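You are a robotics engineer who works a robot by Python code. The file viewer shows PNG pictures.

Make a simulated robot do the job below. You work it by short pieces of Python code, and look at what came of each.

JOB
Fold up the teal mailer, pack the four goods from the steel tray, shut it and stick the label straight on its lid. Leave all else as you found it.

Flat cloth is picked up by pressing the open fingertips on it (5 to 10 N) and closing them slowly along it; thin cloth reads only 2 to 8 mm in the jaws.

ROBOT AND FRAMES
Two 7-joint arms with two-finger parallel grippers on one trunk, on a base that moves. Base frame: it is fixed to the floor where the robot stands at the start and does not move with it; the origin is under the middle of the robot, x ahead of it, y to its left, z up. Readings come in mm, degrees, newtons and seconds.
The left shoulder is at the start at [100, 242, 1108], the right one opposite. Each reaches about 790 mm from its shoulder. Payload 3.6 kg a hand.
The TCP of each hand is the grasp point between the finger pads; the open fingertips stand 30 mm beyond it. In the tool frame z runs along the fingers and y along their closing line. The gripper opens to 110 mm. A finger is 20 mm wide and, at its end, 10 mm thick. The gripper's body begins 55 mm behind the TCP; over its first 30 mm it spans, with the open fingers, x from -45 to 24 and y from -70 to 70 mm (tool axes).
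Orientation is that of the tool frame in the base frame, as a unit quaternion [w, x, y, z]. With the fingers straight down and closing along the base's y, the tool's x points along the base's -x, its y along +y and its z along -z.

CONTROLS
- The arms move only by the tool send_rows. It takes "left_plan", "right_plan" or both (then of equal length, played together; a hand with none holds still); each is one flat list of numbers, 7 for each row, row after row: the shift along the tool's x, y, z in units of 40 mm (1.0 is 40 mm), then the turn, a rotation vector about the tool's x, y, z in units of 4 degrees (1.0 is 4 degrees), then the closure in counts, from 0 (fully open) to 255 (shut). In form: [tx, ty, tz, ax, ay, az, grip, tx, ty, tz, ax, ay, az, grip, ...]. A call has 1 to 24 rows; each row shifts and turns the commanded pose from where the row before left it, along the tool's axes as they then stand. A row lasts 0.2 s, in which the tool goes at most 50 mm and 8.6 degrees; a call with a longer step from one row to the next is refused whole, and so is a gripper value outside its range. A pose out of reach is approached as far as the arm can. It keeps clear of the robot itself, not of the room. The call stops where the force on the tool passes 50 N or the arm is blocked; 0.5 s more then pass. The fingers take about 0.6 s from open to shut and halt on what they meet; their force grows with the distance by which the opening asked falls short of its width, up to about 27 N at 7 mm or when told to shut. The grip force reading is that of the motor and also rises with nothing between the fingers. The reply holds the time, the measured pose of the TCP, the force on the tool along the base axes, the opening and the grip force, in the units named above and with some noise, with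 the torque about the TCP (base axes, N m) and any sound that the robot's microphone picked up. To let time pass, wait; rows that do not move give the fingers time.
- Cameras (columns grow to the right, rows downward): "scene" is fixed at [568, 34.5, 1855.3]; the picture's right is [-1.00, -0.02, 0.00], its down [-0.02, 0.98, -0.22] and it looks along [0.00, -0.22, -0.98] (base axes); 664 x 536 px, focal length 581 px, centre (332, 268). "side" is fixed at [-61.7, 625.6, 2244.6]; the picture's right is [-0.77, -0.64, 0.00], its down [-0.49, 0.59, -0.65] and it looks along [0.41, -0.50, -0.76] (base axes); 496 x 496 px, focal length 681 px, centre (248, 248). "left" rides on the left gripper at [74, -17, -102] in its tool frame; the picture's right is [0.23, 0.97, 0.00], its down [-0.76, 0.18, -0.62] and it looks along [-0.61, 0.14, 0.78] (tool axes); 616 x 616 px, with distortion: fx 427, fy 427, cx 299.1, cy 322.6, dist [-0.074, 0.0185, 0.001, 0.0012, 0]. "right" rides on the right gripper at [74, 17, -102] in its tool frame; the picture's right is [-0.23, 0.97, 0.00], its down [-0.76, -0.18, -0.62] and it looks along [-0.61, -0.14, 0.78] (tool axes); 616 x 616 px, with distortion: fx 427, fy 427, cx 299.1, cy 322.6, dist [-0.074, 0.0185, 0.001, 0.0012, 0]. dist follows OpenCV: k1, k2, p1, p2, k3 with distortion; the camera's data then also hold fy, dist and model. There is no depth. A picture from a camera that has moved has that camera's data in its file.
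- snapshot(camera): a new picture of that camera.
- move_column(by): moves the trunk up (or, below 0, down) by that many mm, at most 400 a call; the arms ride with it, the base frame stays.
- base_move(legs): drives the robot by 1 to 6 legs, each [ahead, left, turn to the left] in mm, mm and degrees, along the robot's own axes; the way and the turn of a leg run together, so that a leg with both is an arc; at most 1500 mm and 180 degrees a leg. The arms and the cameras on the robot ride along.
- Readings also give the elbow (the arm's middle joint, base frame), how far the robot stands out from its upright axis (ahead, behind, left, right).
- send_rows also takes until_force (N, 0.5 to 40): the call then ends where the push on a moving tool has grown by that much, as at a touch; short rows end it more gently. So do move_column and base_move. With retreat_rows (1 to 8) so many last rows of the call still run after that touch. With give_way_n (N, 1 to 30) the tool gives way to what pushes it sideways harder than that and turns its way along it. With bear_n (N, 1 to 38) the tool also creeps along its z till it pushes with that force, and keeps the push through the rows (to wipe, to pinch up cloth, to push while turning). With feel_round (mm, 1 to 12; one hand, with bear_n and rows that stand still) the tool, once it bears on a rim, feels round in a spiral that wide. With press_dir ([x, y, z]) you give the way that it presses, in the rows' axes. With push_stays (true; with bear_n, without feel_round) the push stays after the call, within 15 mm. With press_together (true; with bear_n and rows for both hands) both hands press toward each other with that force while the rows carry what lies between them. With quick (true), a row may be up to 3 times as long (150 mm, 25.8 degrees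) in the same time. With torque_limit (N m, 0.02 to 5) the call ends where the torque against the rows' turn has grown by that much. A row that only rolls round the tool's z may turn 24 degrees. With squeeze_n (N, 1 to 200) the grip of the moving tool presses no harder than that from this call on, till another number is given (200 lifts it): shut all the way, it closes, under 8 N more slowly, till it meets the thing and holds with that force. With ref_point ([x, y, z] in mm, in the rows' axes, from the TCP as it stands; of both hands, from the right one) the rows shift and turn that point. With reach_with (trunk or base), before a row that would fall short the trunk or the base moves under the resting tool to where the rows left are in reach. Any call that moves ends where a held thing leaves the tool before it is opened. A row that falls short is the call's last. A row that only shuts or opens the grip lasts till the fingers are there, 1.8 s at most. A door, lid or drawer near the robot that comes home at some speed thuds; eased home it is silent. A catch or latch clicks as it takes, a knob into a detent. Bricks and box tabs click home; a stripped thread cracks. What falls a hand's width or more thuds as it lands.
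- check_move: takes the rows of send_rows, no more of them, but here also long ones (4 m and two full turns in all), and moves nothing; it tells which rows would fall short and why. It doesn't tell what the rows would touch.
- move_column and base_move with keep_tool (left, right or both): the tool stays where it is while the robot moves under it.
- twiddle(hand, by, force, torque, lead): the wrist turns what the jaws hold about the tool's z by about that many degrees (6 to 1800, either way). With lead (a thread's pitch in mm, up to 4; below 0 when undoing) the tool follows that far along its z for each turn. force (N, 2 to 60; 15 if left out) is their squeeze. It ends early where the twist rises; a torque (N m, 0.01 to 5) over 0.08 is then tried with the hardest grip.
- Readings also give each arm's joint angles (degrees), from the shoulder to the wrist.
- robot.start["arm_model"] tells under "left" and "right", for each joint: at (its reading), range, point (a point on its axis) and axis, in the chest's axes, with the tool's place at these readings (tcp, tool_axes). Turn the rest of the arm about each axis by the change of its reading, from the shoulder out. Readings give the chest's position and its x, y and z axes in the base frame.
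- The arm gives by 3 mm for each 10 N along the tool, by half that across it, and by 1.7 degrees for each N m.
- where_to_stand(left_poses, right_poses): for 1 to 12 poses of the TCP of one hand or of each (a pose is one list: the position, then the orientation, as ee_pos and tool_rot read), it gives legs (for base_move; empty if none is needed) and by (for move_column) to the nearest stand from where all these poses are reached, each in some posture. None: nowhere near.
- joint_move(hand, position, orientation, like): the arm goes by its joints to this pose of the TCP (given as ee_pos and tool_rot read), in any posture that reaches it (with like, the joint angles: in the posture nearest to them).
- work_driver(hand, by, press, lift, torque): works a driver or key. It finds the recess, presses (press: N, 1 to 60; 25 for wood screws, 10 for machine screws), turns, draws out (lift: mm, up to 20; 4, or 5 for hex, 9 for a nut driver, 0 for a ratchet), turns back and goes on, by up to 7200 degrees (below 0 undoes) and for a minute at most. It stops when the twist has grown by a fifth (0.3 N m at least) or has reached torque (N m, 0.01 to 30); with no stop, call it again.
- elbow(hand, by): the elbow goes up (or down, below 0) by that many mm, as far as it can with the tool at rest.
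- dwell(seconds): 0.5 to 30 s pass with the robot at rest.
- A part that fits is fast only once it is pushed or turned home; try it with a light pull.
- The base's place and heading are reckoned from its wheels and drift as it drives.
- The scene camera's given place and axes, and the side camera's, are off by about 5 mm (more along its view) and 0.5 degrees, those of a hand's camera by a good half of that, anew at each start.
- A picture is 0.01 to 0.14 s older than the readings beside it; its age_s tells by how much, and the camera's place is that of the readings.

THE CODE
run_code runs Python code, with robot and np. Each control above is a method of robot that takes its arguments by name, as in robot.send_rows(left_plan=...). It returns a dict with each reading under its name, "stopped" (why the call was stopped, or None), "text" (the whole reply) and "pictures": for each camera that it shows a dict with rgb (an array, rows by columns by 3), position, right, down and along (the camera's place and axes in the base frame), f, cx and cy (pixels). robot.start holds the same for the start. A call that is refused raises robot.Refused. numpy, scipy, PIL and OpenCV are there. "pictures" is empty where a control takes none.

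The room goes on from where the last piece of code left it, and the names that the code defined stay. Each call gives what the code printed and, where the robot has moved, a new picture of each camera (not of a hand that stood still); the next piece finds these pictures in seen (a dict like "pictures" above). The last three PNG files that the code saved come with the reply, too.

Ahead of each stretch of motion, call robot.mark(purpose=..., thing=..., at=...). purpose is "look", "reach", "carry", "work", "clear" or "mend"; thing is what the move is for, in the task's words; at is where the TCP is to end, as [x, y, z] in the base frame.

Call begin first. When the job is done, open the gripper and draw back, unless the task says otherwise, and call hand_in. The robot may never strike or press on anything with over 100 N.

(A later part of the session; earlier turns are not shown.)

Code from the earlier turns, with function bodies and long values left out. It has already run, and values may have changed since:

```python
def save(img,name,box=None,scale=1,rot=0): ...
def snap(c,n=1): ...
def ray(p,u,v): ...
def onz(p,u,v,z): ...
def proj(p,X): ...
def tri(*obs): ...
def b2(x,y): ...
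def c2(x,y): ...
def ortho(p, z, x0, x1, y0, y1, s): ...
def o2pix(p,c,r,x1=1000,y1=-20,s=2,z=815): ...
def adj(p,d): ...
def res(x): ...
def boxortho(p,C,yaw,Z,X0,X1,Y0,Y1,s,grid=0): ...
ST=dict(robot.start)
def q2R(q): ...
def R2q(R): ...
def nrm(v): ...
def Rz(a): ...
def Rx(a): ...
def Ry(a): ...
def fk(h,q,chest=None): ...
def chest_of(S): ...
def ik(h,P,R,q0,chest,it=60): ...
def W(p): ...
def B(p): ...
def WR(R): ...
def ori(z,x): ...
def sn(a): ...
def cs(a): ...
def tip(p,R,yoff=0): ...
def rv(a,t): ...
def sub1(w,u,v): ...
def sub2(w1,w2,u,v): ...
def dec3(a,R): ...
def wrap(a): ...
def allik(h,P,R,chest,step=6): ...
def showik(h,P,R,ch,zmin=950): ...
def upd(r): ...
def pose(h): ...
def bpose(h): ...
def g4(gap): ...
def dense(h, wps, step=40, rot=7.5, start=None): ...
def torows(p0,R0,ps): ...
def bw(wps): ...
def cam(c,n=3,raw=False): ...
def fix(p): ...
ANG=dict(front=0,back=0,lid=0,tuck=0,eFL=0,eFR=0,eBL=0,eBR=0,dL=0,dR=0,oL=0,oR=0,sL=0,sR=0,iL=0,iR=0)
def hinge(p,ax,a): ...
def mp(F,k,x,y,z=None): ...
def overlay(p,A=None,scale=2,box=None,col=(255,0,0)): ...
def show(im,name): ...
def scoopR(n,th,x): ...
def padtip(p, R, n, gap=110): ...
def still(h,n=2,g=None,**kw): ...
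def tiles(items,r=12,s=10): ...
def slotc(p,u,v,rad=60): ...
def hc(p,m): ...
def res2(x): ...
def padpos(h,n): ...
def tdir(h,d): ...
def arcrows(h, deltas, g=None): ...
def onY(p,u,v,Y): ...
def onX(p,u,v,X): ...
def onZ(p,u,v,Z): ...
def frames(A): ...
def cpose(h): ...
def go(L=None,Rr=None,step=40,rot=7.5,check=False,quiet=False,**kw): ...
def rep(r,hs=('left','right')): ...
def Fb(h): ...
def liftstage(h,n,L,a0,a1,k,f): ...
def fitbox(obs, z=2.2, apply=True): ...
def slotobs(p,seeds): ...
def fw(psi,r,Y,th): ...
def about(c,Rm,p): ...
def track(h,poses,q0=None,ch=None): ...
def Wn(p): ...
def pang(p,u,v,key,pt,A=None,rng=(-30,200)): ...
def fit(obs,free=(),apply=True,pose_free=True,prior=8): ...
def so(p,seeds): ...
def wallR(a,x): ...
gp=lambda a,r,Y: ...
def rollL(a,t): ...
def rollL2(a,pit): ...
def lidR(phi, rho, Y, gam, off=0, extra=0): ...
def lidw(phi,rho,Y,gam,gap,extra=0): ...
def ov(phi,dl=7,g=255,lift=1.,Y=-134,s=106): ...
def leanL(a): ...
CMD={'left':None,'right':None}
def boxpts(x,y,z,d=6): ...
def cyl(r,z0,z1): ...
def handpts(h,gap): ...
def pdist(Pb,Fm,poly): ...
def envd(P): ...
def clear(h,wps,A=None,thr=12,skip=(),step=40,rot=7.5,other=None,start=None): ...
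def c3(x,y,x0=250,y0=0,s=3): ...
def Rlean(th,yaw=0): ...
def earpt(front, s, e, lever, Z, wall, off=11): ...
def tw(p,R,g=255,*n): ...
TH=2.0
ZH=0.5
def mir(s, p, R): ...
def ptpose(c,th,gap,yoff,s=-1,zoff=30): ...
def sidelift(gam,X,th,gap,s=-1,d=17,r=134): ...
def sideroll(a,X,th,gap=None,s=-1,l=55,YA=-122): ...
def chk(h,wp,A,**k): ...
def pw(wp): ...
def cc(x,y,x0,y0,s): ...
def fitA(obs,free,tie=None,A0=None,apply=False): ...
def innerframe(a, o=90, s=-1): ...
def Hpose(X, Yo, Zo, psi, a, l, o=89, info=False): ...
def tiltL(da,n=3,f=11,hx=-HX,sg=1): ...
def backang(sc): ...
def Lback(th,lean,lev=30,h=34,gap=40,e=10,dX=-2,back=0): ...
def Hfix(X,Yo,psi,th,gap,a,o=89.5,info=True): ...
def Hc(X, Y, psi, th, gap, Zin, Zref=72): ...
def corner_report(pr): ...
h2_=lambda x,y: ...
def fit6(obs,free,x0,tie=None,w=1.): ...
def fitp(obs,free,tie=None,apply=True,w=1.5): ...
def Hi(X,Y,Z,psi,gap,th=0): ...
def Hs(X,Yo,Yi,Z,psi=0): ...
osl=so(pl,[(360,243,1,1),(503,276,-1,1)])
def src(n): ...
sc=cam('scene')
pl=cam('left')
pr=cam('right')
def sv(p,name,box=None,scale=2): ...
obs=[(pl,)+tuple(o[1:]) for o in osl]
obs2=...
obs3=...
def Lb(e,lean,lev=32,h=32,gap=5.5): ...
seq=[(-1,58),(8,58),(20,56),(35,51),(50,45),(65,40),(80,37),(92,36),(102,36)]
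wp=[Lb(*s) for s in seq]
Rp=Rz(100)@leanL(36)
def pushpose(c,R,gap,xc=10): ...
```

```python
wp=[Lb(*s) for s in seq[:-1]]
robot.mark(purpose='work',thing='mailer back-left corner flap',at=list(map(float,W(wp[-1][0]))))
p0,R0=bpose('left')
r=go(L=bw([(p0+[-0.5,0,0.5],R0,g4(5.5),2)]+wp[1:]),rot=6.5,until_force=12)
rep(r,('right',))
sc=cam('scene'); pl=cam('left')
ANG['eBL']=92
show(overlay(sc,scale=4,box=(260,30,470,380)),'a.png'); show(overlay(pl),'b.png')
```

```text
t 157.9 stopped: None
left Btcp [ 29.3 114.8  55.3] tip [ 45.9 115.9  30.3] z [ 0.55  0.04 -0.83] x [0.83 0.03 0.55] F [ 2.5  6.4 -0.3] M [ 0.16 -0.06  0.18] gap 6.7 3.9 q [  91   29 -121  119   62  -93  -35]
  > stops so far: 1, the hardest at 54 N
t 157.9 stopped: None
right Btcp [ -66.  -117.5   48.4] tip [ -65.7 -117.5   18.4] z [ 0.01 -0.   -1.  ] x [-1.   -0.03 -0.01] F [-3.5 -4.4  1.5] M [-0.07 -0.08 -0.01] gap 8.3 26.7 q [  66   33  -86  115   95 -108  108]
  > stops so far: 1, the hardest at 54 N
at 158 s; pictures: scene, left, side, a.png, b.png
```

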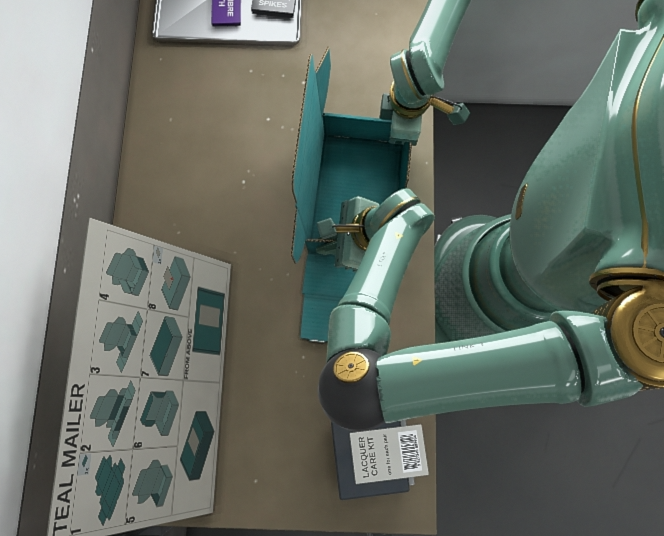

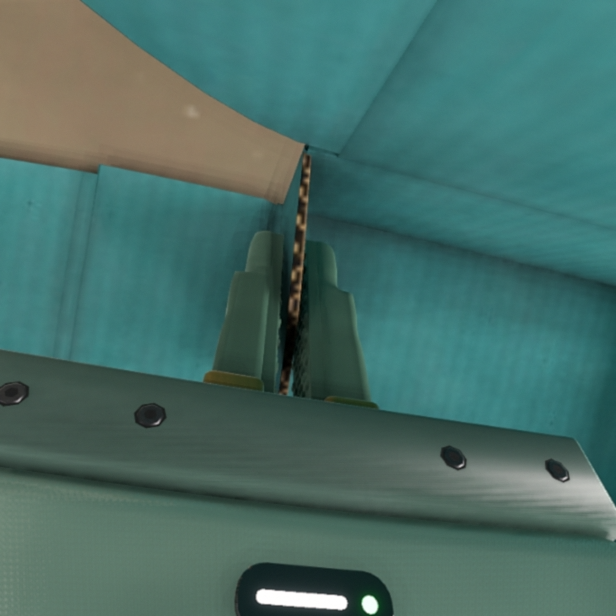

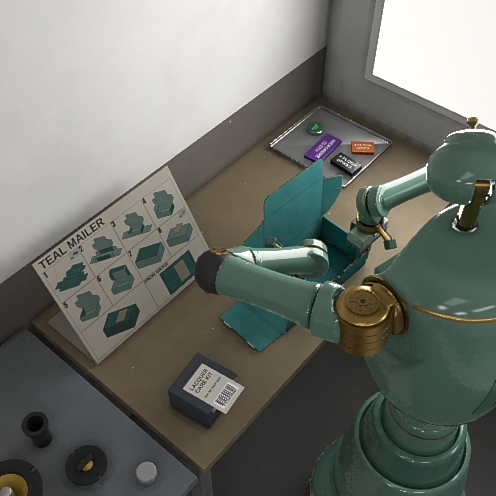

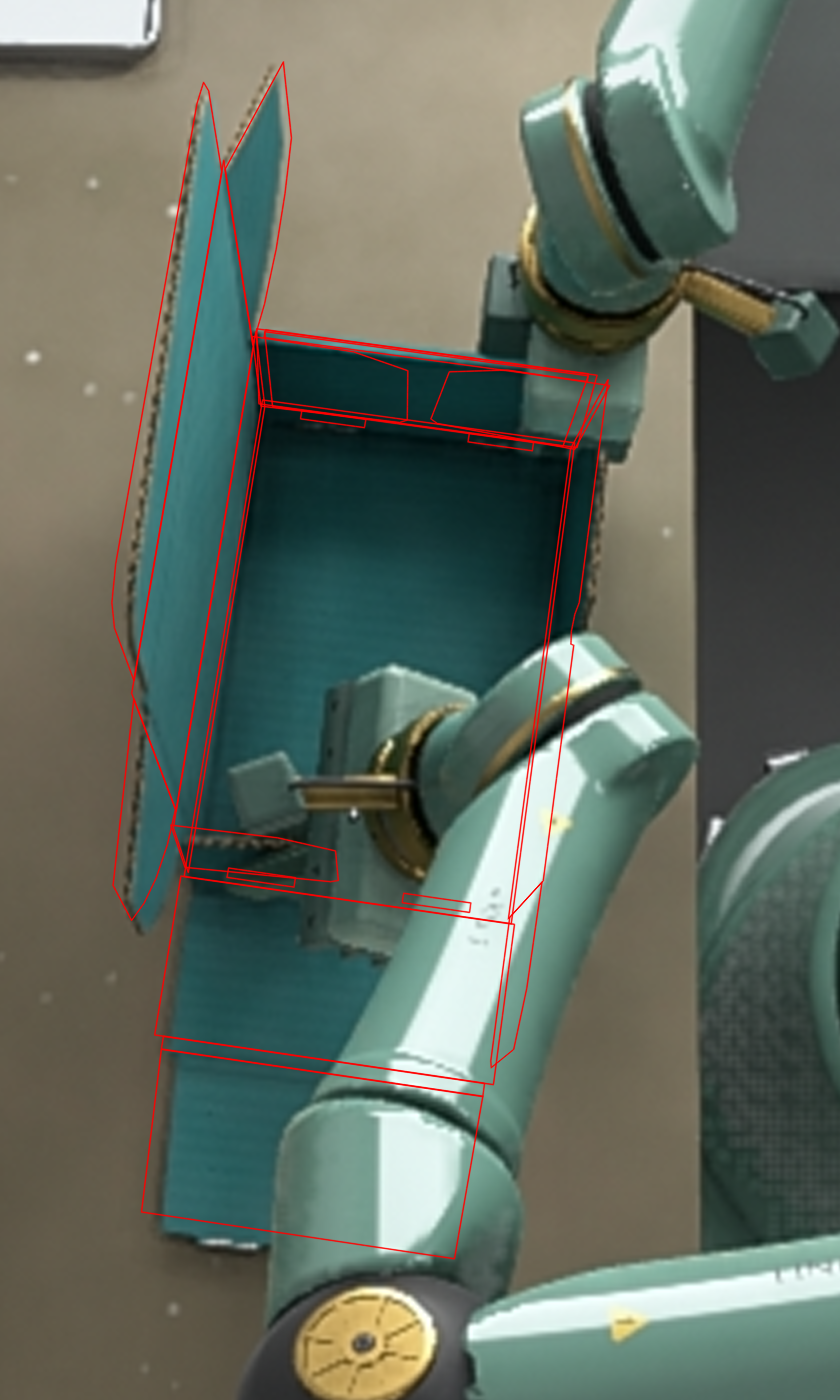

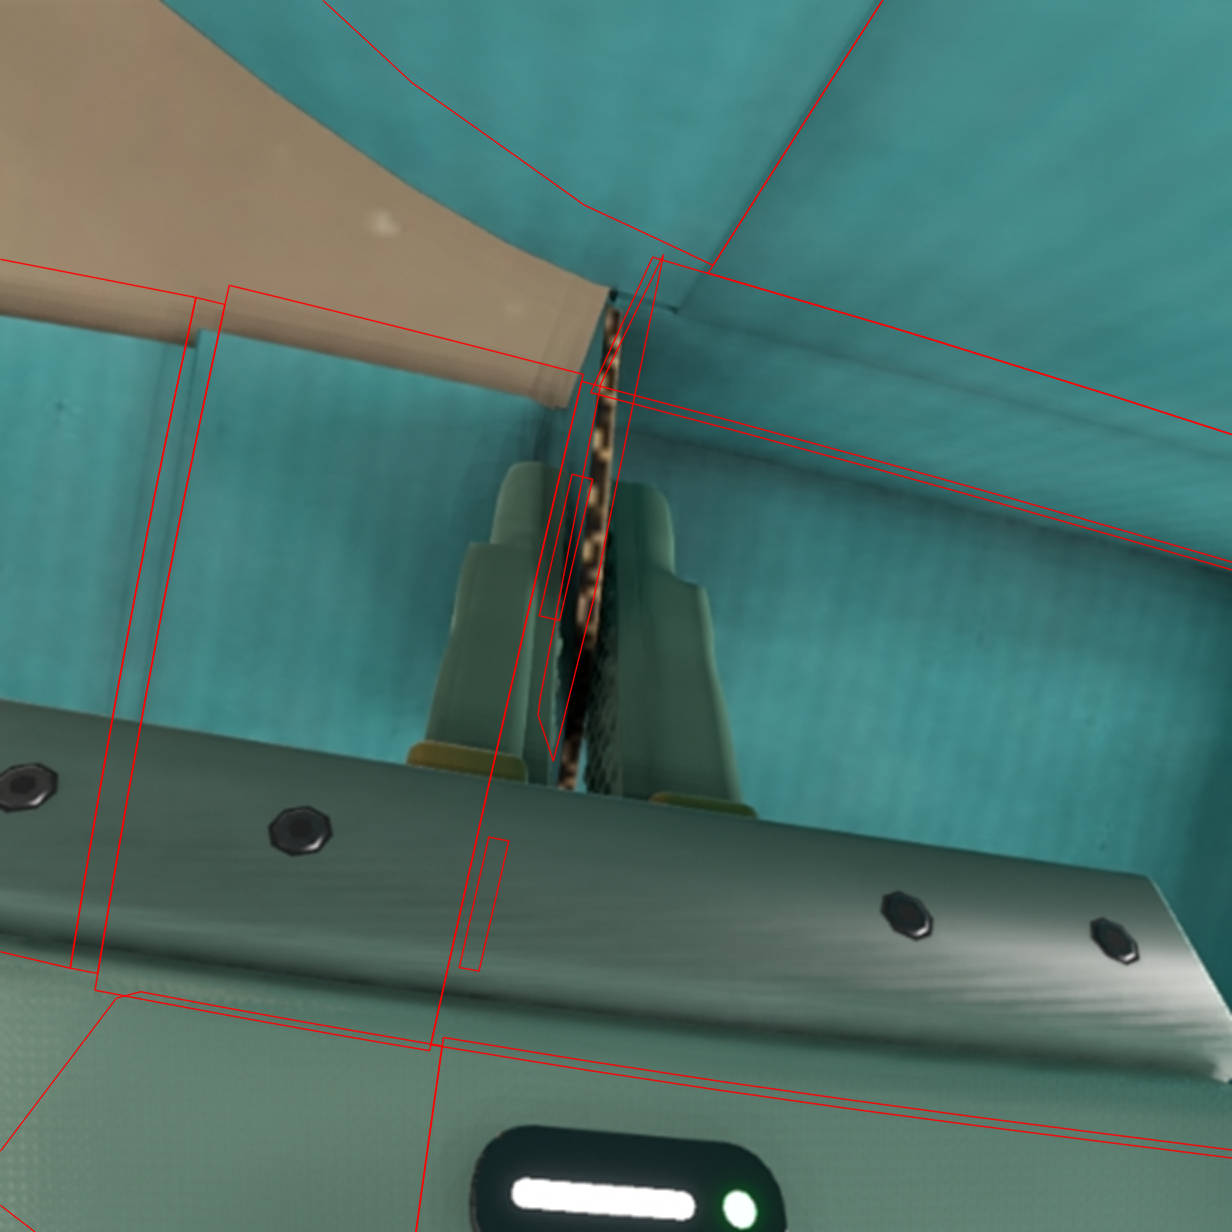

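```python
obs=[(pl,*h2_(611,293),'back',149.5,117,0.5),(pl,*h2_(201,329),'oL',77,194.3),(pl,*h2_(565,407),'oL',77,119.5),(pl,*h2_(677,311),'back',149.5,109.5),
 (sc,*cc(255,326,260,30,4),'oR',77,-194.3,-1),(sc,*cc(162,1232,260,30,4),'iL',70,274)]
fitp(obs,['back'],apply=True)
show(overlay(sc,scale=4,box=(260,30,470,380)),'a.png'); show(overlay(pl),'b.png')
print(bpose('left'),bpose('right'))
```

```text
C [ 526.5 -340.8] yaw -5.28 {'back': 86.9} res [ 2.1 -1.1  0.6 -0.1 -1.8 -0.7 -1.8  1.2  0.3  0.8  1.4 -2.4]
(array([ 36.63, 112.76,  55.3 ]), array([[ 0.83,  0.01,  0.55],
       [-0.  , -1.  ,  0.02],
       [ 0.55, -0.02, -0.83]])) (array([ -65.91, -116.35,   48.4 ]), array([[-1.  , -0.  ,  0.01],
       [-0.  ,  1.  , -0.  ],
       [-0.01, -0.  , -1.  ]]))
at 158 s; pictures: a.png, b.png
```

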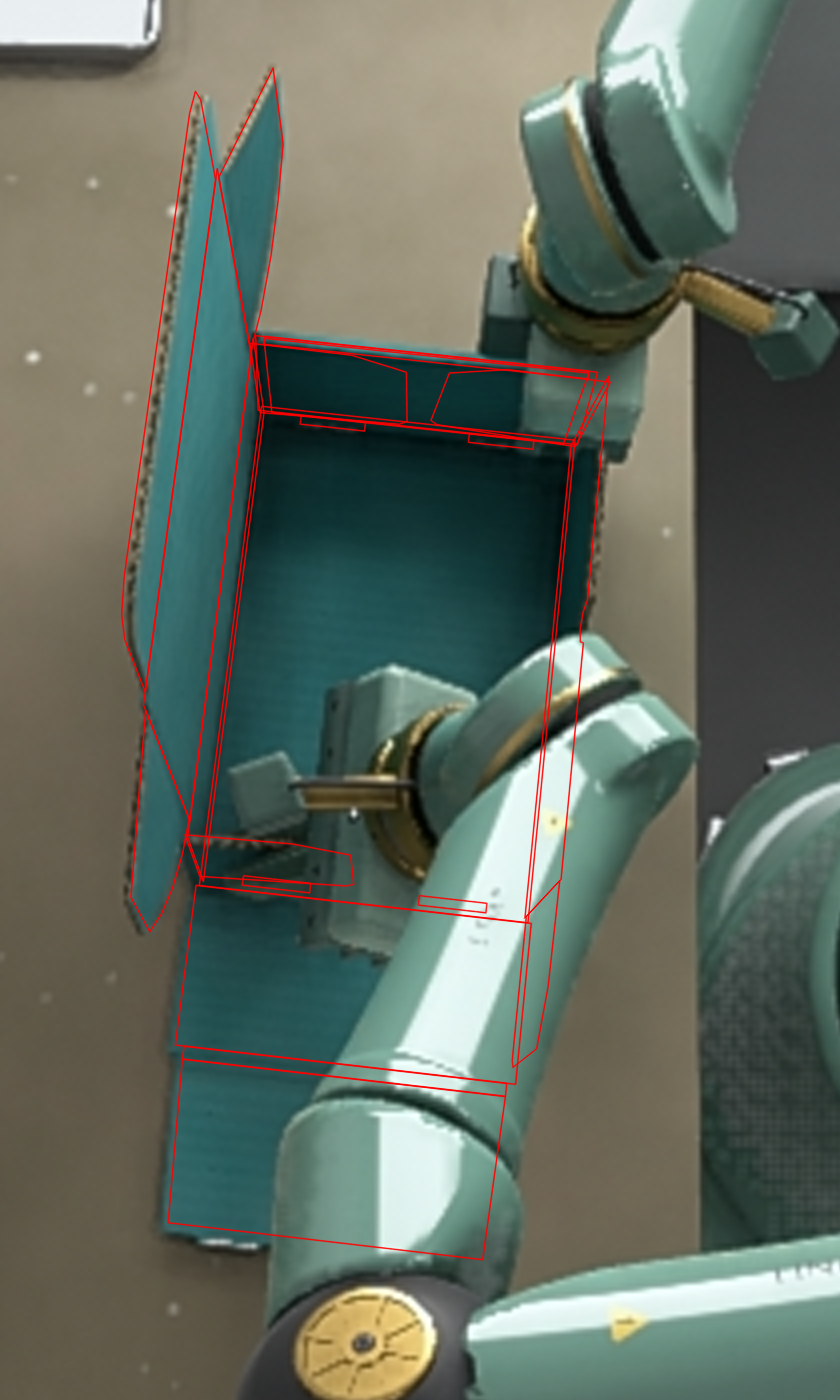

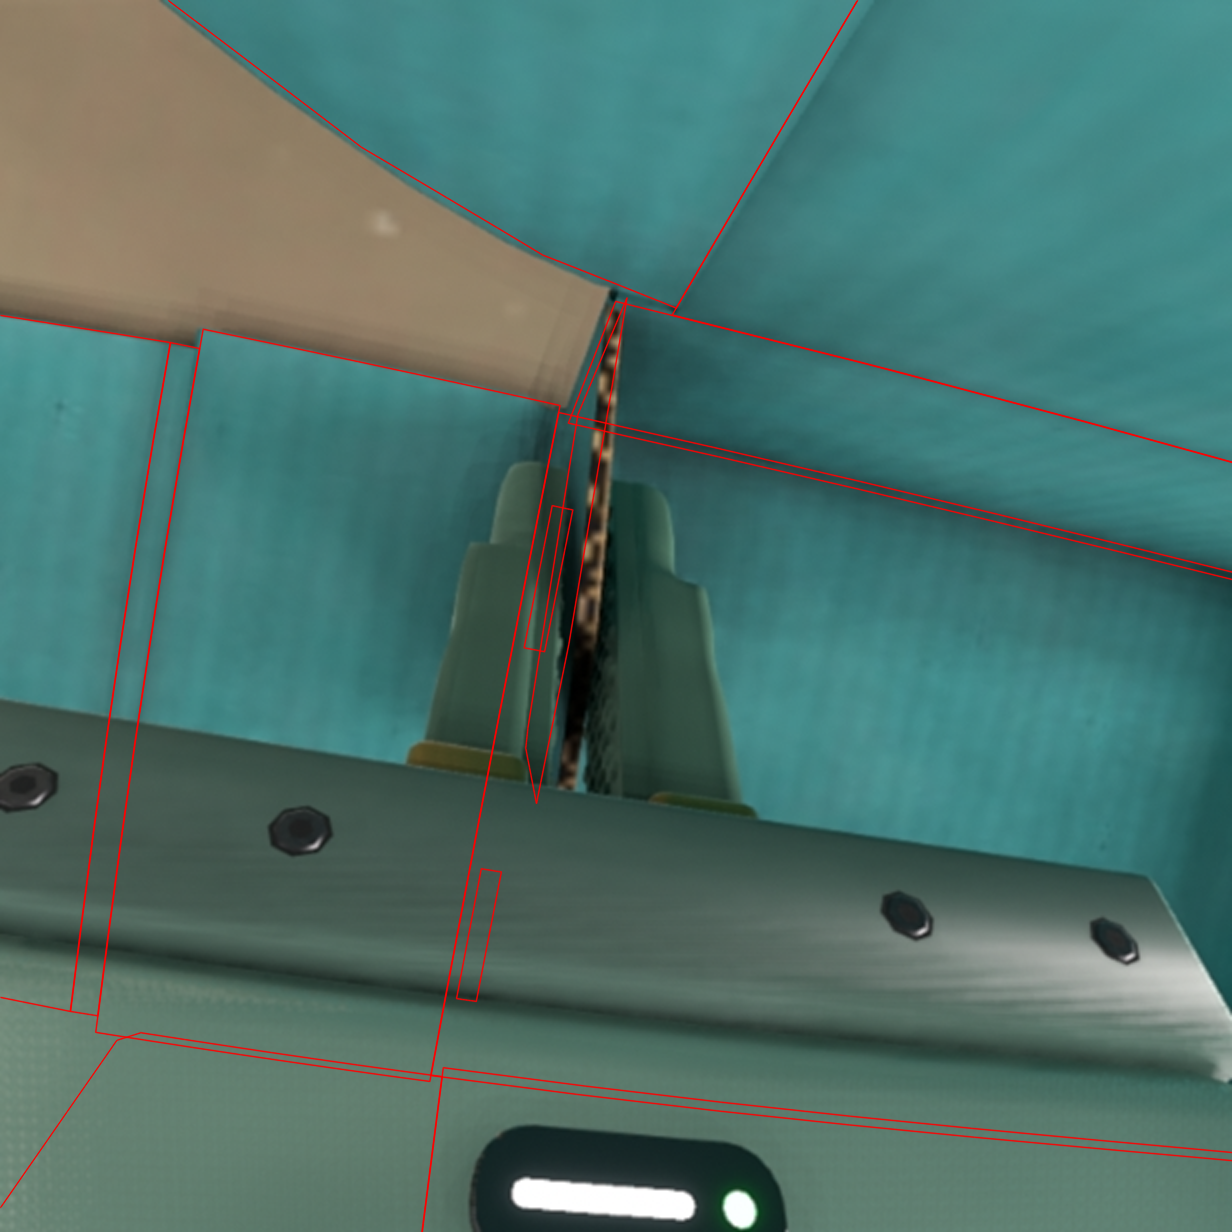

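```python
Rp=Rz(90)@leanL(35)
wp=[pushpose(c,Rp,g) for c,g in (((44,114,40),18),((31,106,42),32),((31,93,44),44),((42,80,45),50),((56.5,70.5,45),50),((67,68,45),50))]
clear('left',bw(wp),dict(ANG,eBL=150),skip=('eBL',),other=True,thr=14)
robot.mark(purpose='work',thing='mailer back-left corner flap',at=list(map(float,W(wp[-1][0]))))
r=go(L=bw(wp),step=14,until_force=12)
rep(r,('right',))
sc=cam('scene'); pl=cam('left')
ANG['eBL']=165
show(overlay(sc,scale=4,box=(260,30,470,380)),'a.png'); show(overlay(pl),'b.png')
```

```text
left 6 rows; near: {'f+:back': (9.4, 6), 'f-:back': (9.4, 6)}
t 162.5 stopped: None
left Btcp [41.9 41.3 61.3] tip [59.  41.7 36.7] z [ 0.57  0.01 -0.82] x [ 0.82 -0.    0.57] F [-1.   0.  -0.9] M [-0.04 -0.02  0.01] gap 50.7 0.7 q [  89   17 -116  110   67  -96  -34]
  > stops so far: 1, the hardest at 54 N
t 162.5 stopped: None
right Btcp [ -64.9 -116.2   49.2] tip [ -64.7 -116.2   19.2] z [ 0.01 -0.   -1.  ] x [-1.   -0.   -0.01] F [1.2 1.  0.8] M [-0.03  0.04 -0.16] gap 8.3 27.3 q [  66   33  -86  115   95 -108  108]
  > stops so far: 1, the hardest at 54 N
at 163 s; pictures: scene, left, side, a.png, b.png
```

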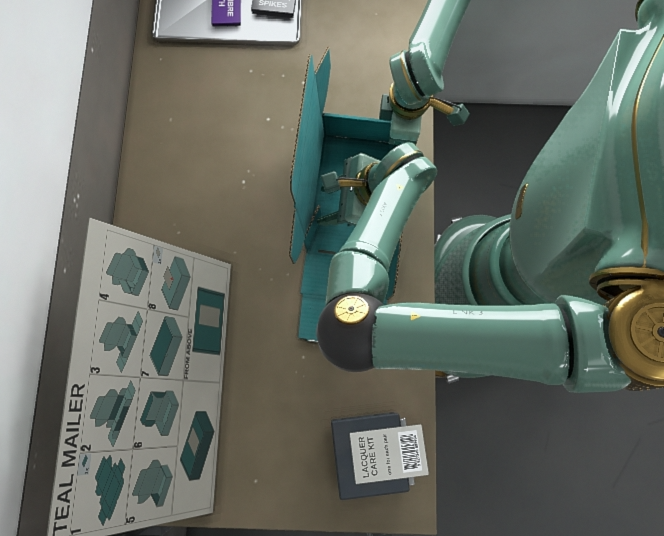

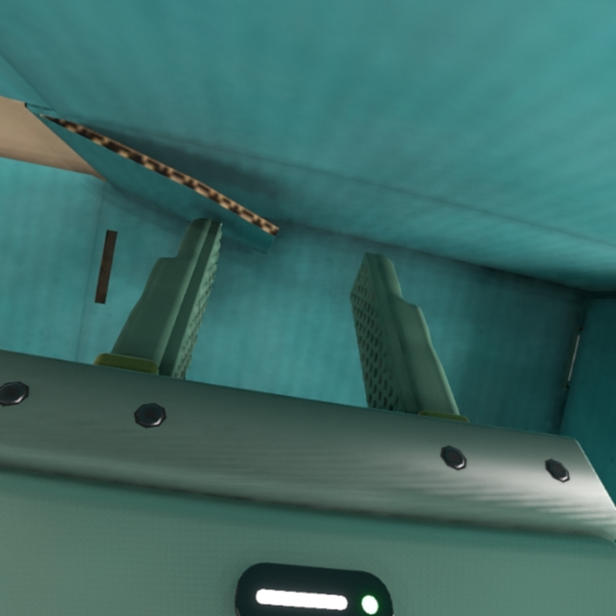

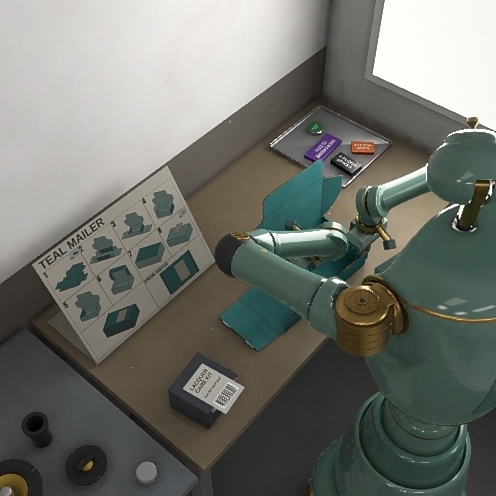

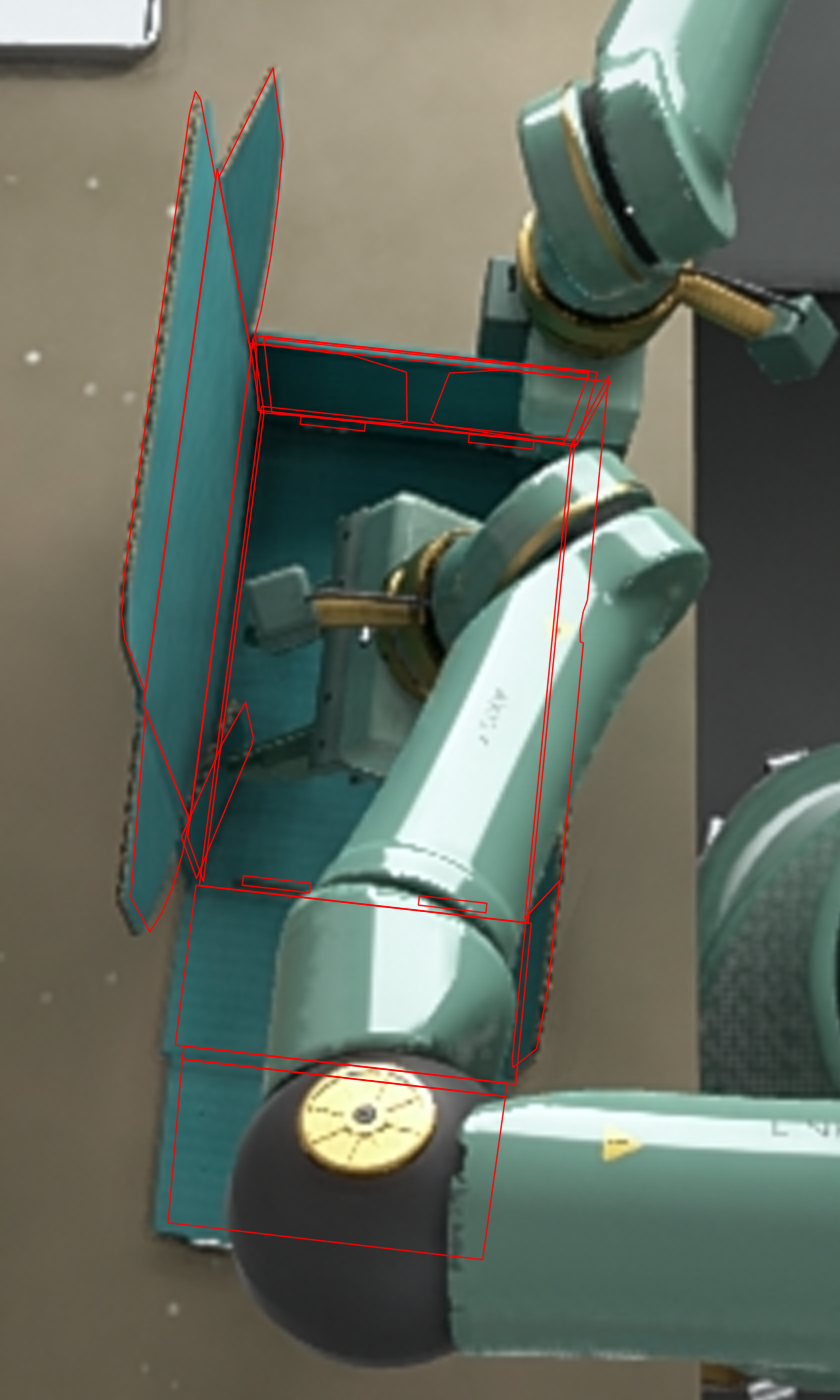

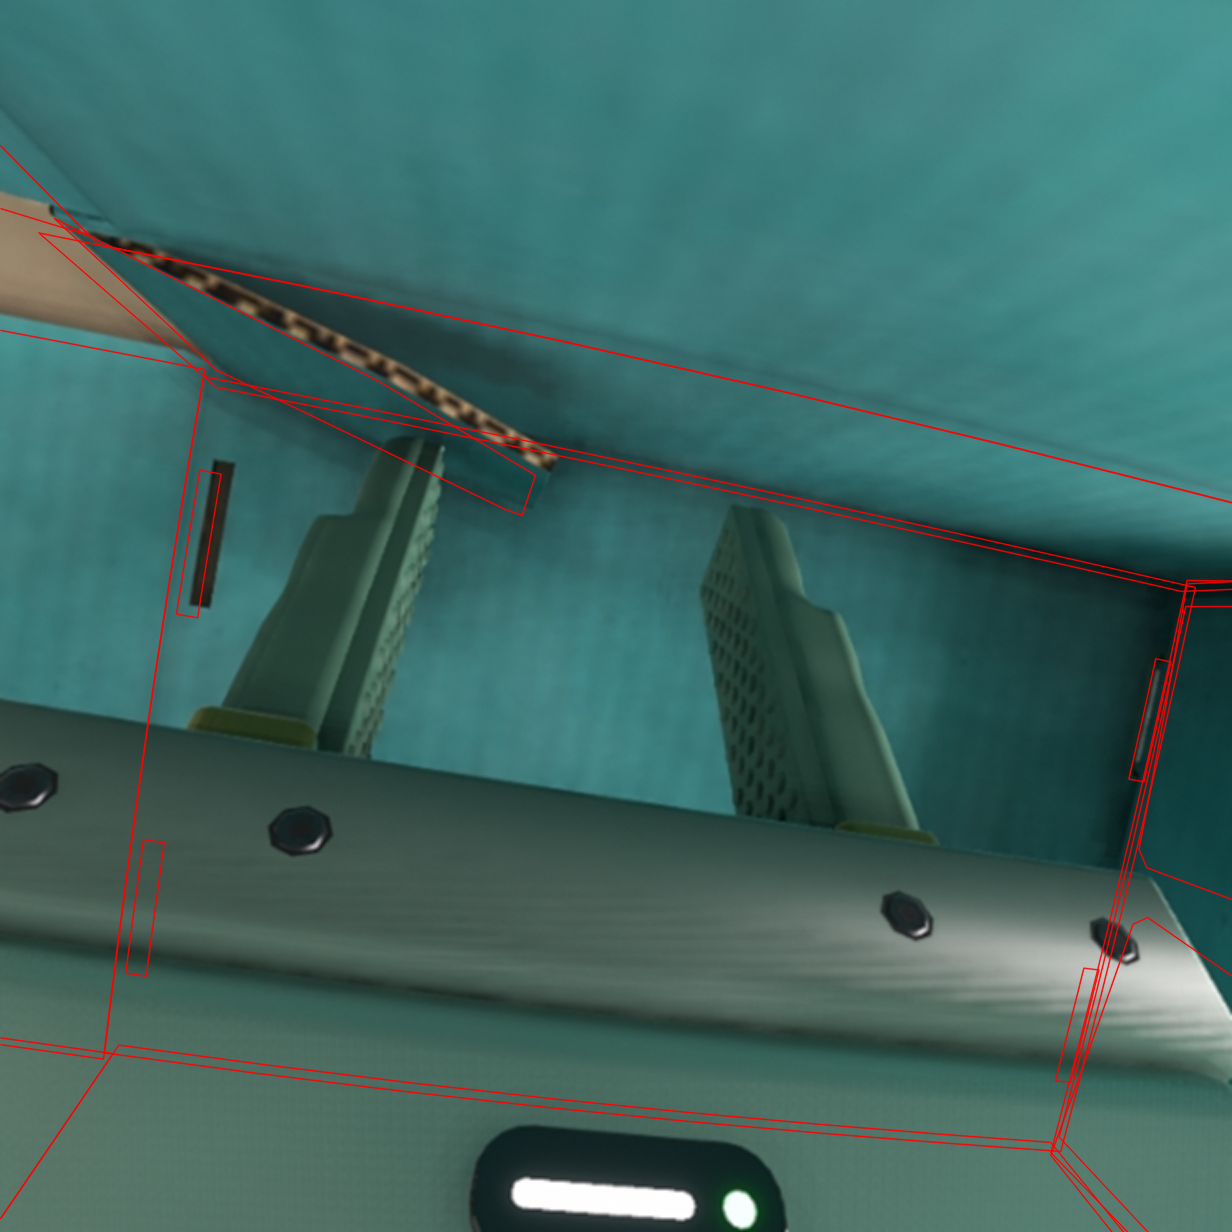

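```python
pl=cam('left',8); pr=cam('right',4)
im=pl['rgb'].astype(float); im=np.clip((im/255)**0.6*300,0,255).astype(np.uint8)
save(im,'a.png',(520,260,616,450),7)
osl=so(pl,[(*h2_(235,463),55.6,113.6),(*h2_(210,607),24.5,113.6)]) if False else None
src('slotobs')
obs=[(pl,*h2_(235,464),'base',55.6,112.5),(pl,*h2_(211,607),'base',24.7,112.5),(pl,*h2_(53,208),'back',149.5,117,0.5),(pl,*h2_(556,462),'eBL',132,187.7,0.5),(pl,*h2_(1185,585),'base',74,-112)]
fitp(obs,['back','eBL'],apply=False)
save(pr['rgb'],'b.png',(200,190,400,420),5)
```

```text
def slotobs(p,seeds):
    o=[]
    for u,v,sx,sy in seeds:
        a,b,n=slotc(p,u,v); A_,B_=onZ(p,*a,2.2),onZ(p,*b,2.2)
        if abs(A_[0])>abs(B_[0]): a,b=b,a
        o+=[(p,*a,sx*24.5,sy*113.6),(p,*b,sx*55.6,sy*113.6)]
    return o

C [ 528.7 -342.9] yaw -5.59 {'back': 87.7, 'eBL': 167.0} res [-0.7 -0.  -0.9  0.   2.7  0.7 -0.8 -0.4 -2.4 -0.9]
at 163 s; pictures: a.png, b.png
```

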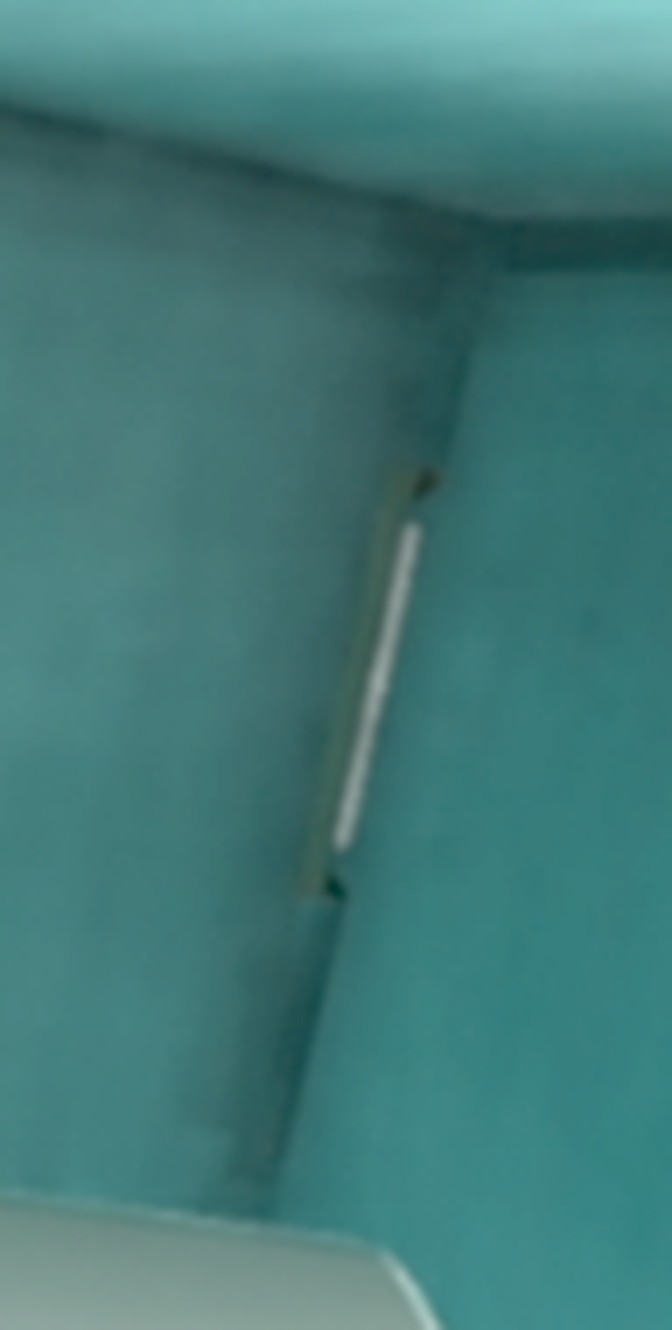

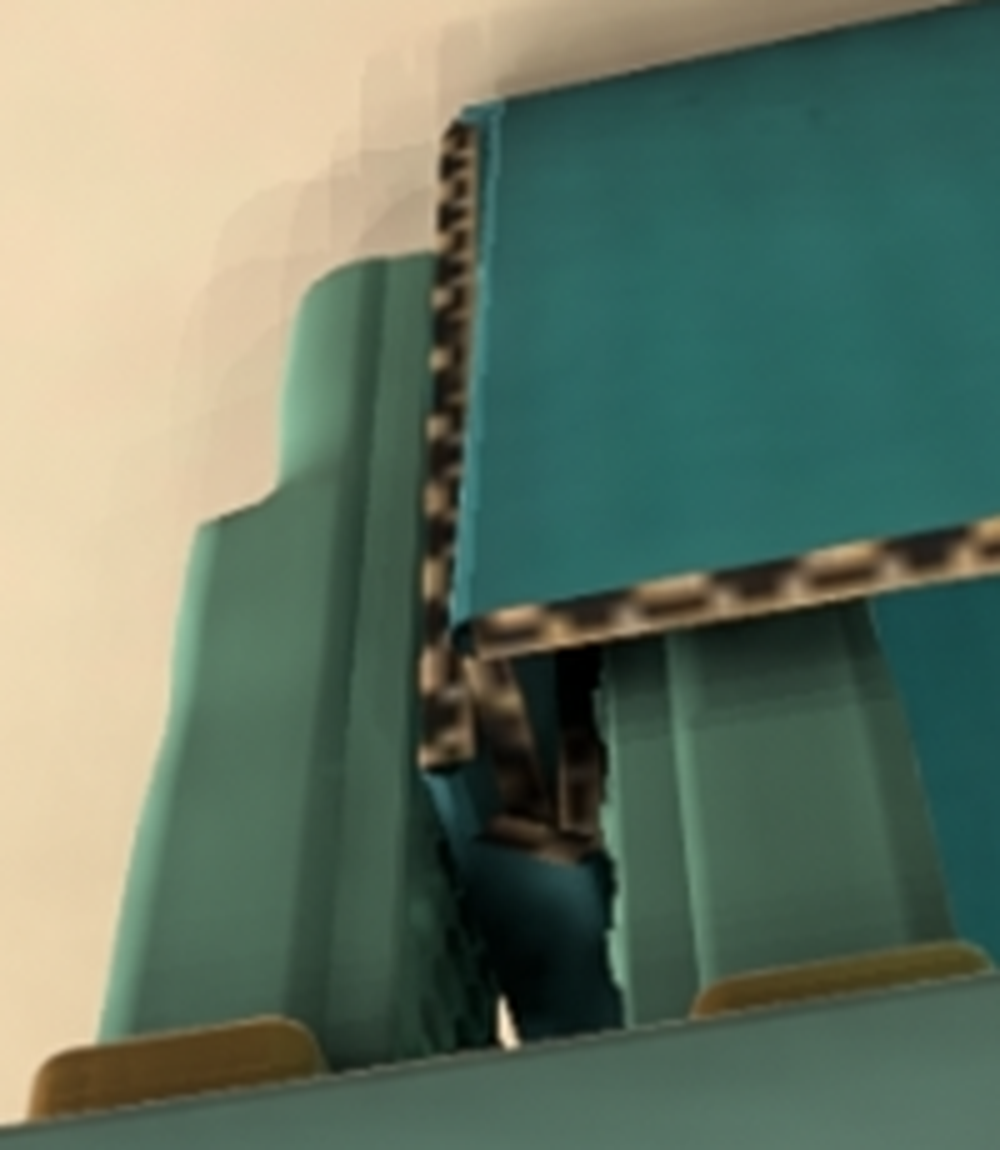

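```python
fitp(obs,['back','eBL'],apply=True)
A=dict(ANG,eBL=80)
def press_pose(X,Y,Z,lean,az=0,g=255):
    R=Rz(az)@leanL(lean); return (np.array([X,Y,Z],float)-R@np.array([-10,0,30]),R,g)
ch=chest_of(ST)
for X,lean,az in ((15,58,0),(22,58,8),(28,60,10),(25,65,10),(32,65,15),(40,68,22)):
    w=press_pose(X,-114,78,lean,az); print(X,lean,az,w[0].round(0),end=' '); chk('left',w,A,skip=('sR','iR','oR','eBR','eFR'),thr=20)
    print('    ',showik('left',W(w[0]),WR(w[1]),ch))
```

```text
C [ 528.7 -342.9] yaw -5.59 {'back': 87.7, 'eBL': 167.0} res [-0.7 -0.  -0.9  0.   2.7  0.7 -0.8 -0.4 -2.4 -0.9]
15 58 0 [ 15. -94. 102.] left 1 rows; near: {'f+:other': (7.3, 1), 'body:other': (-13.5, 1), 'body:lid': (4.0, 1), 'wrist:lid': (10.6, 1), 'wrist:tuck': (12.9, 1), 'wrist:dL': (13.6, 1)}
     m47 [  63   25  -82   96 -111   35  -32] ez1056 (955..1187) | m23 [  94   18 -124   96 -110   -2   14] ez1187 (955..1249)
22 58 8 [ 19. -94. 102.] left 1 rows; near: {'f+:other': (11.1, 1), 'body:other': (-12.8, 1), 'body:lid': (7.5, 1)}
     m33 [  63   25  -84  100 -130   33   -9] ez1056 (951..1254) | m32 [  87   22 -114  100   29  -13 -123] ez1153 (951..1254)
28 60 10 [ 24. -93. 102.] left 1 rows; near: {'f+:other': (16.1, 1), 'body:other': (-13.9, 1), 'body:lid': (4.0, 1)}
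     m31 [  57   25  -78  100 -133   35  -11] ez1036 (950..1249) | m38 [  82   24 -109  100   30  -15 -128] ez1131 (950..1249)
25 65 10 [ 21. -91. 100.] left 1 rows; near: {'f+:other': (13.2, 1), 'body:other': (-12.3, 1), 'body:lid': (7.8, 1)}
     m34 [  51   25  -73  100 -130   31  -18] ez1014 (956..1238) | m42 [  75   26 -104  100   19  -11 -124] ez1105 (956..1238)
32 65 15 [ 26. -92. 100.] left 1 rows; near: {'f+:other': (17.3, 1), 'body:other': (-14.1, 1), 'body:lid': (7.2, 1)}
     m22 [  42   22  -63  101 -142   39  -18] ez982 (955..1240) | m42 [  71   26  -99  101   19  -19 -123] ez1086 (1013..1240)
40 68 22 [ 31. -92.  99.] left 1 rows; near: {'body:other': (-13.7, 1), 'body:lid': (9.9, 1)}
     m22 [  88   19 -124  103  139   35  110] ez1156 (952..1220) | m41 [  60   26  -89  103   13  -26 -121] ez1044 (964..1220)
at 163 s; pictures: none, as the robot has not moved
```

```python
for X,lean,az in ((5,70,0),(5,75,0),(10,72,5),(12,75,8),(15,75,10),(10,78,8),(20,75,14)):
    w=press_pose(X,-114,78,lean,az); print(X,lean,az,w[0].round(0),end=' '); chk('left',w,A,skip=('sR','iR','oR','eBR','eFR'),thr=20)
    print('    ',showik('left',W(w[0]),WR(w[1]),ch))
sc=cam('scene'); sd=cam('side')
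save(sd['rgb'],'a.png',(230,150,420,320),6); save(sc['rgb'],'b.png',(280,20,480,260),5)
```

```text
5 70 0 [  5. -89.  98.] left 1 rows; near: {'f+:other': (-2.4, 1), 'f-:other': (12.4, 1), 'body:other': (-5.9, 1), 'body:lid': (13.0, 1), 'wrist:lid': (18.5, 1), 'wrist:dL': (19.4, 1)}
     m48 [ 50  26 -72  96 -97  30 -54] ez1009 (955..1223) | m42 [ 64  28 -91  96 114 -14 129] ez1060 (955..1223)
5 75 0 [  5. -88.  95.] left 1 rows; near: {'f+:other': (-1.5, 1), 'f-:other': (12.8, 1), 'body:other': (-1.0, 1), 'body:back': (16.9, 1), 'body:lid': (12.6, 1), 'wrist:lid': (17.6, 1), 'wrist:dL': (18.2, 1)}
     m50 [ 57  28 -85  94 -58  17 -79] ez1036 (952..1196) | m47 [ 48  26 -72  94 113 -26 124] ez1004 (952..1196)
10 72 5 [  8. -89.  97.] left 1 rows; near: {'f+:other': (0.7, 1), 'f-:other': (15.5, 1), 'body:other': (-9.6, 1), 'body:lid': (15.5, 1)}
     m46 [  44   25  -67   98 -106   28  -46] ez992 (952..1207) | m41 [  73   27 -105   98  -92   -4  -22] ez1094 (952..1207)
12 75 8 [  8. -88.  95.] left 1 rows; near: {'f+:other': (1.7, 1), 'f-:other': (16.5, 1), 'body:other': (-9.3, 1), 'body:lid': (18.1, 1)}
     m45 [  39   24  -63   98 -108   27  -48] ez975 (950..1200) | m45 [  63   28  -94   98  -16   -1 -107] ez1054 (950..1200)
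15 75 10 [ 10. -88.  95.] left 1 rows; near: {'f+:other': (3.7, 1), 'f-:other': (18.5, 1), 'body:other': (-11.4, 1), 'body:lid': (18.4, 1)}
     m45 [  39   24  -63   99 -114   25  -41] ez974 (950..1201) | m45 [ 63  28 -95  99 -28  -4 -93] ez1054 (950..1201)
10 78 8 [  6. -87.  94.] left 1 rows; near: {'f+:other': (0.3, 1), 'f-:other': (14.7, 1), 'body:other': (-7.3, 1), 'body:lid': (19.9, 1)}
     m46 [ 38  24 -63  97 -99  23 -56] ez972 (959..1192) | m46 [ 52  28 -82  97 107  -7 125] ez1017 (959..1192)
20 75 14 [ 14. -88.  95.] left 1 rows; near: {'f+:other': (6.4, 1), 'body:other': (-12.9, 1), 'body:lid': (19.8, 1)}
     m38 [  73   26 -108  100  121   19  116] ez1090 (961..1202) | m43 [  58   28  -89  100   -3   -9 -118] ez1037 (961..1202)
at 163 s; pictures: a.png, b.png
```

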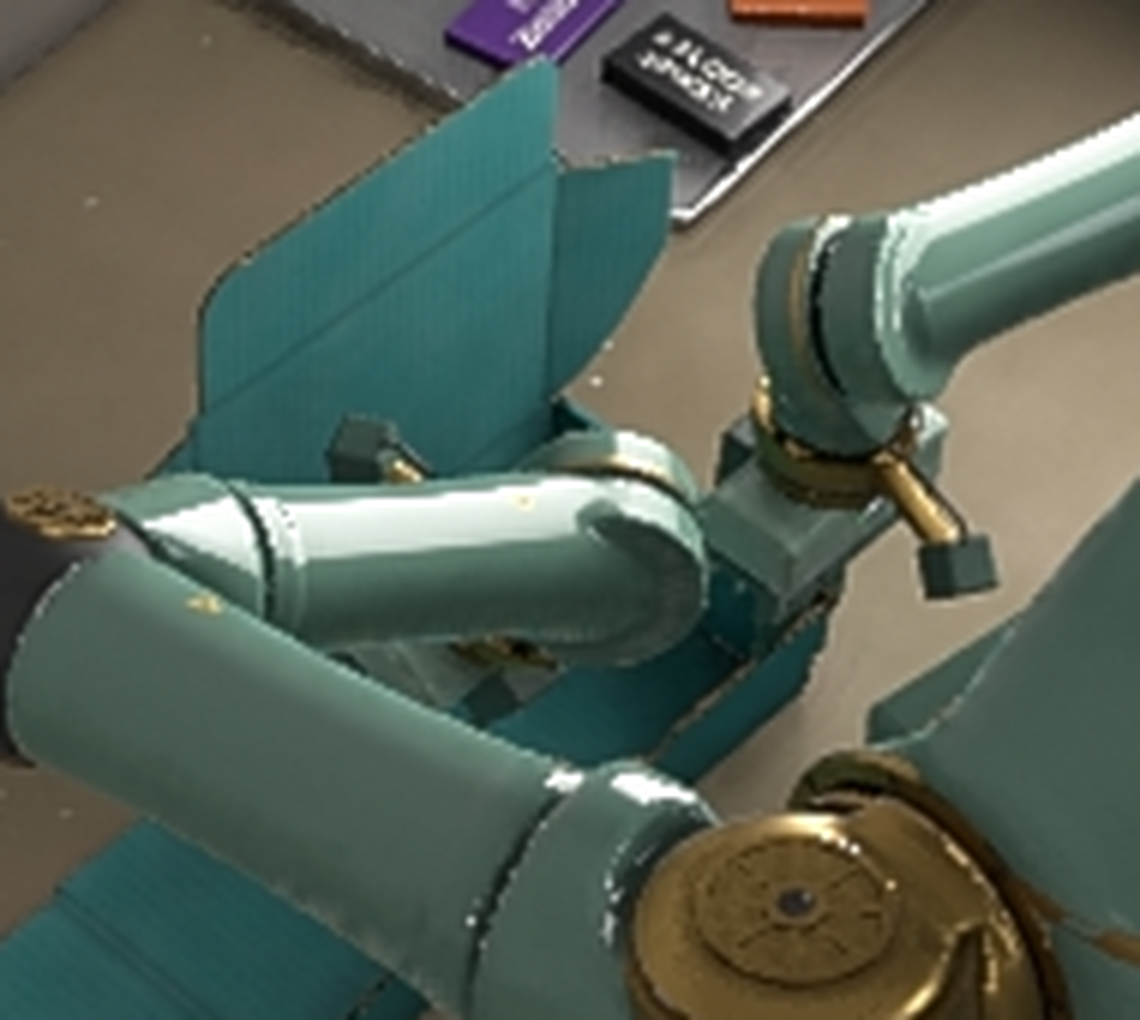

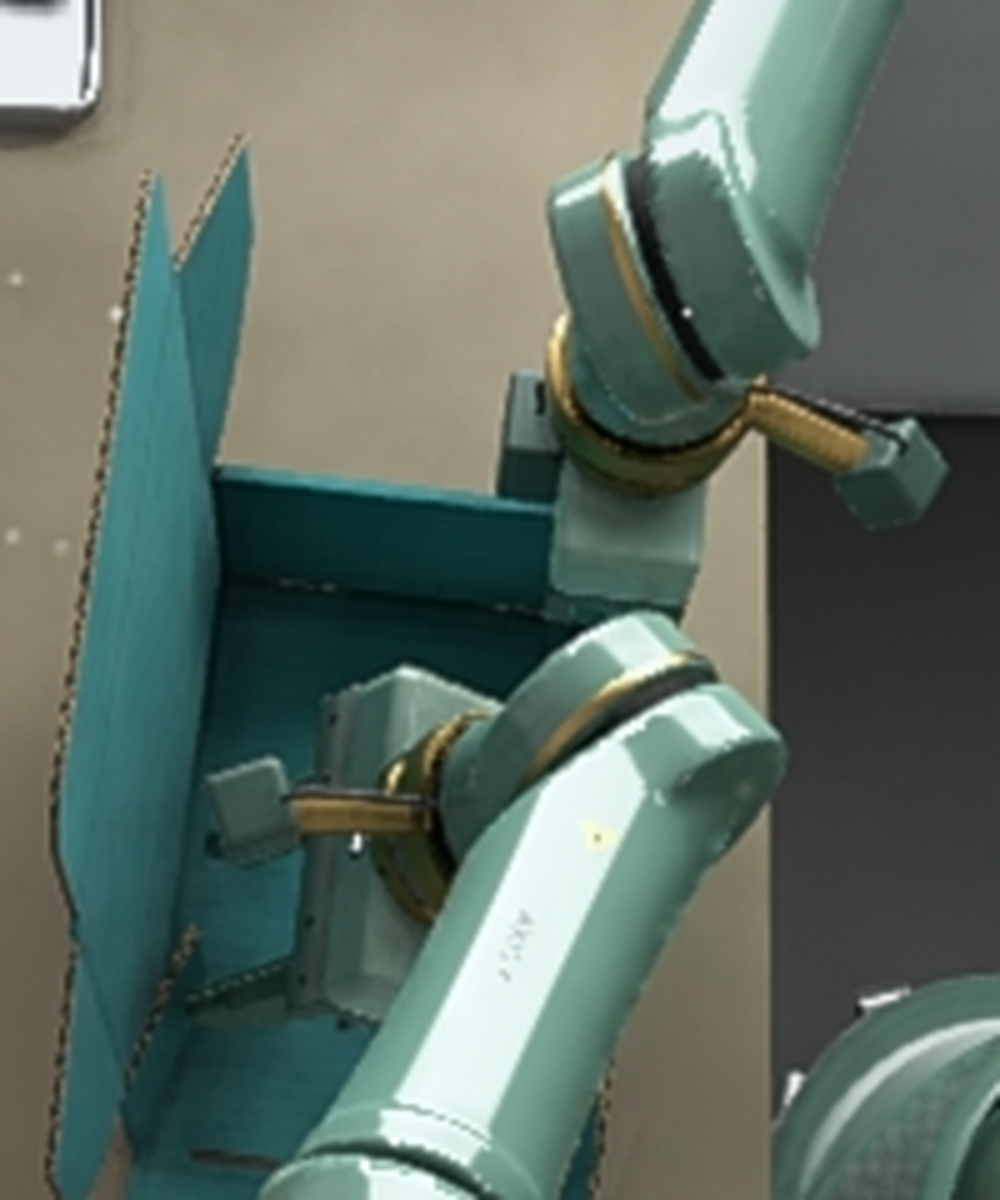

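```python
hov=press_pose(8,-111,86,76,0)
wp=[(np.array([30,45,98.]),Rz(80)@leanL(38),g4(50)),(np.array([18,22,122.]),Rz(48)@leanL(52),g4(25)),(np.array([10,-25,120.]),Rz(18)@leanL(68),255),(np.array([8,-62,111.]),Rz(3)@leanL(75),255),hov]
clear('left',bw(wp),A,skip=('eBL',),other=True,thr=20)
clear('left',bw(wp[1:]),A,other=True,thr=20,start=bw(wp)[0][:2])
go(L=bw(wp+[press_pose(8,-114,72,76,0)]),check=True)
track('left',[(str(i),w[0],w[1]) for i,w in enumerate(wp)])
```

```text
left 16 rows; near: {'f+:back': (18.3, 1), 'f-:back': (13.2, 1), 'f-:lid': (14.8, 3), 'f+:other': (0.6, 16), 'body:lid': (10.0, 16), 'f-:other': (15.2, 16), 'f+:oR': (12.8, 16), 'f+:sR': (7.6, 16), 'f+:iR': (8.1, 16), 'f-:oR': (12.8, 16), 'f-:sR': (7.6, 16), 'f-:iR': (8.1, 16), 'body:other': (2.9, 16), 'wrist:lid': (14.8, 16), 'wrist:dL': (15.3, 16)}
left 14 rows; near: {'f-:back': (18.4, 1), 'f-:lid': (14.8, 1), 'f+:other': (0.6, 14), 'body:lid': (10.0, 14), 'f-:other': (15.2, 14), 'f+:oR': (12.8, 14), 'f+:sR': (7.6, 14), 'f+:iR': (8.1, 14), 'f-:oR': (12.8, 14), 'f-:sR': (7.6, 14), 'f-:iR': (8.1, 14), 'body:other': (2.9, 14), 'wrist:lid': (14.8, 14), 'wrist:dL': (15.3, 14)}
17 rows: every row is in reach
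0 jump 9 m29 [  94   21 -117  120   62  -94  -39] elbow [ 542.  -22. 1188.]
1 jump 36 m23 [  96   30 -124  127   26  -68  -61] elbow [ 536.   27. 1197.]
2 jump 47 m30 [  83   36 -115  115  -22  -24  -74] elbow [ 517.   61. 1142.]
3 jump 32 m43 [ 63  33 -92 100 -44   9 -84] elbow [ 489.   51. 1065.]
4 jump 6 m49 [ 59  29 -87  94 -50  16 -86] elbow [ 482.   28. 1044.]
at 163 s; pictures: scene, side
```

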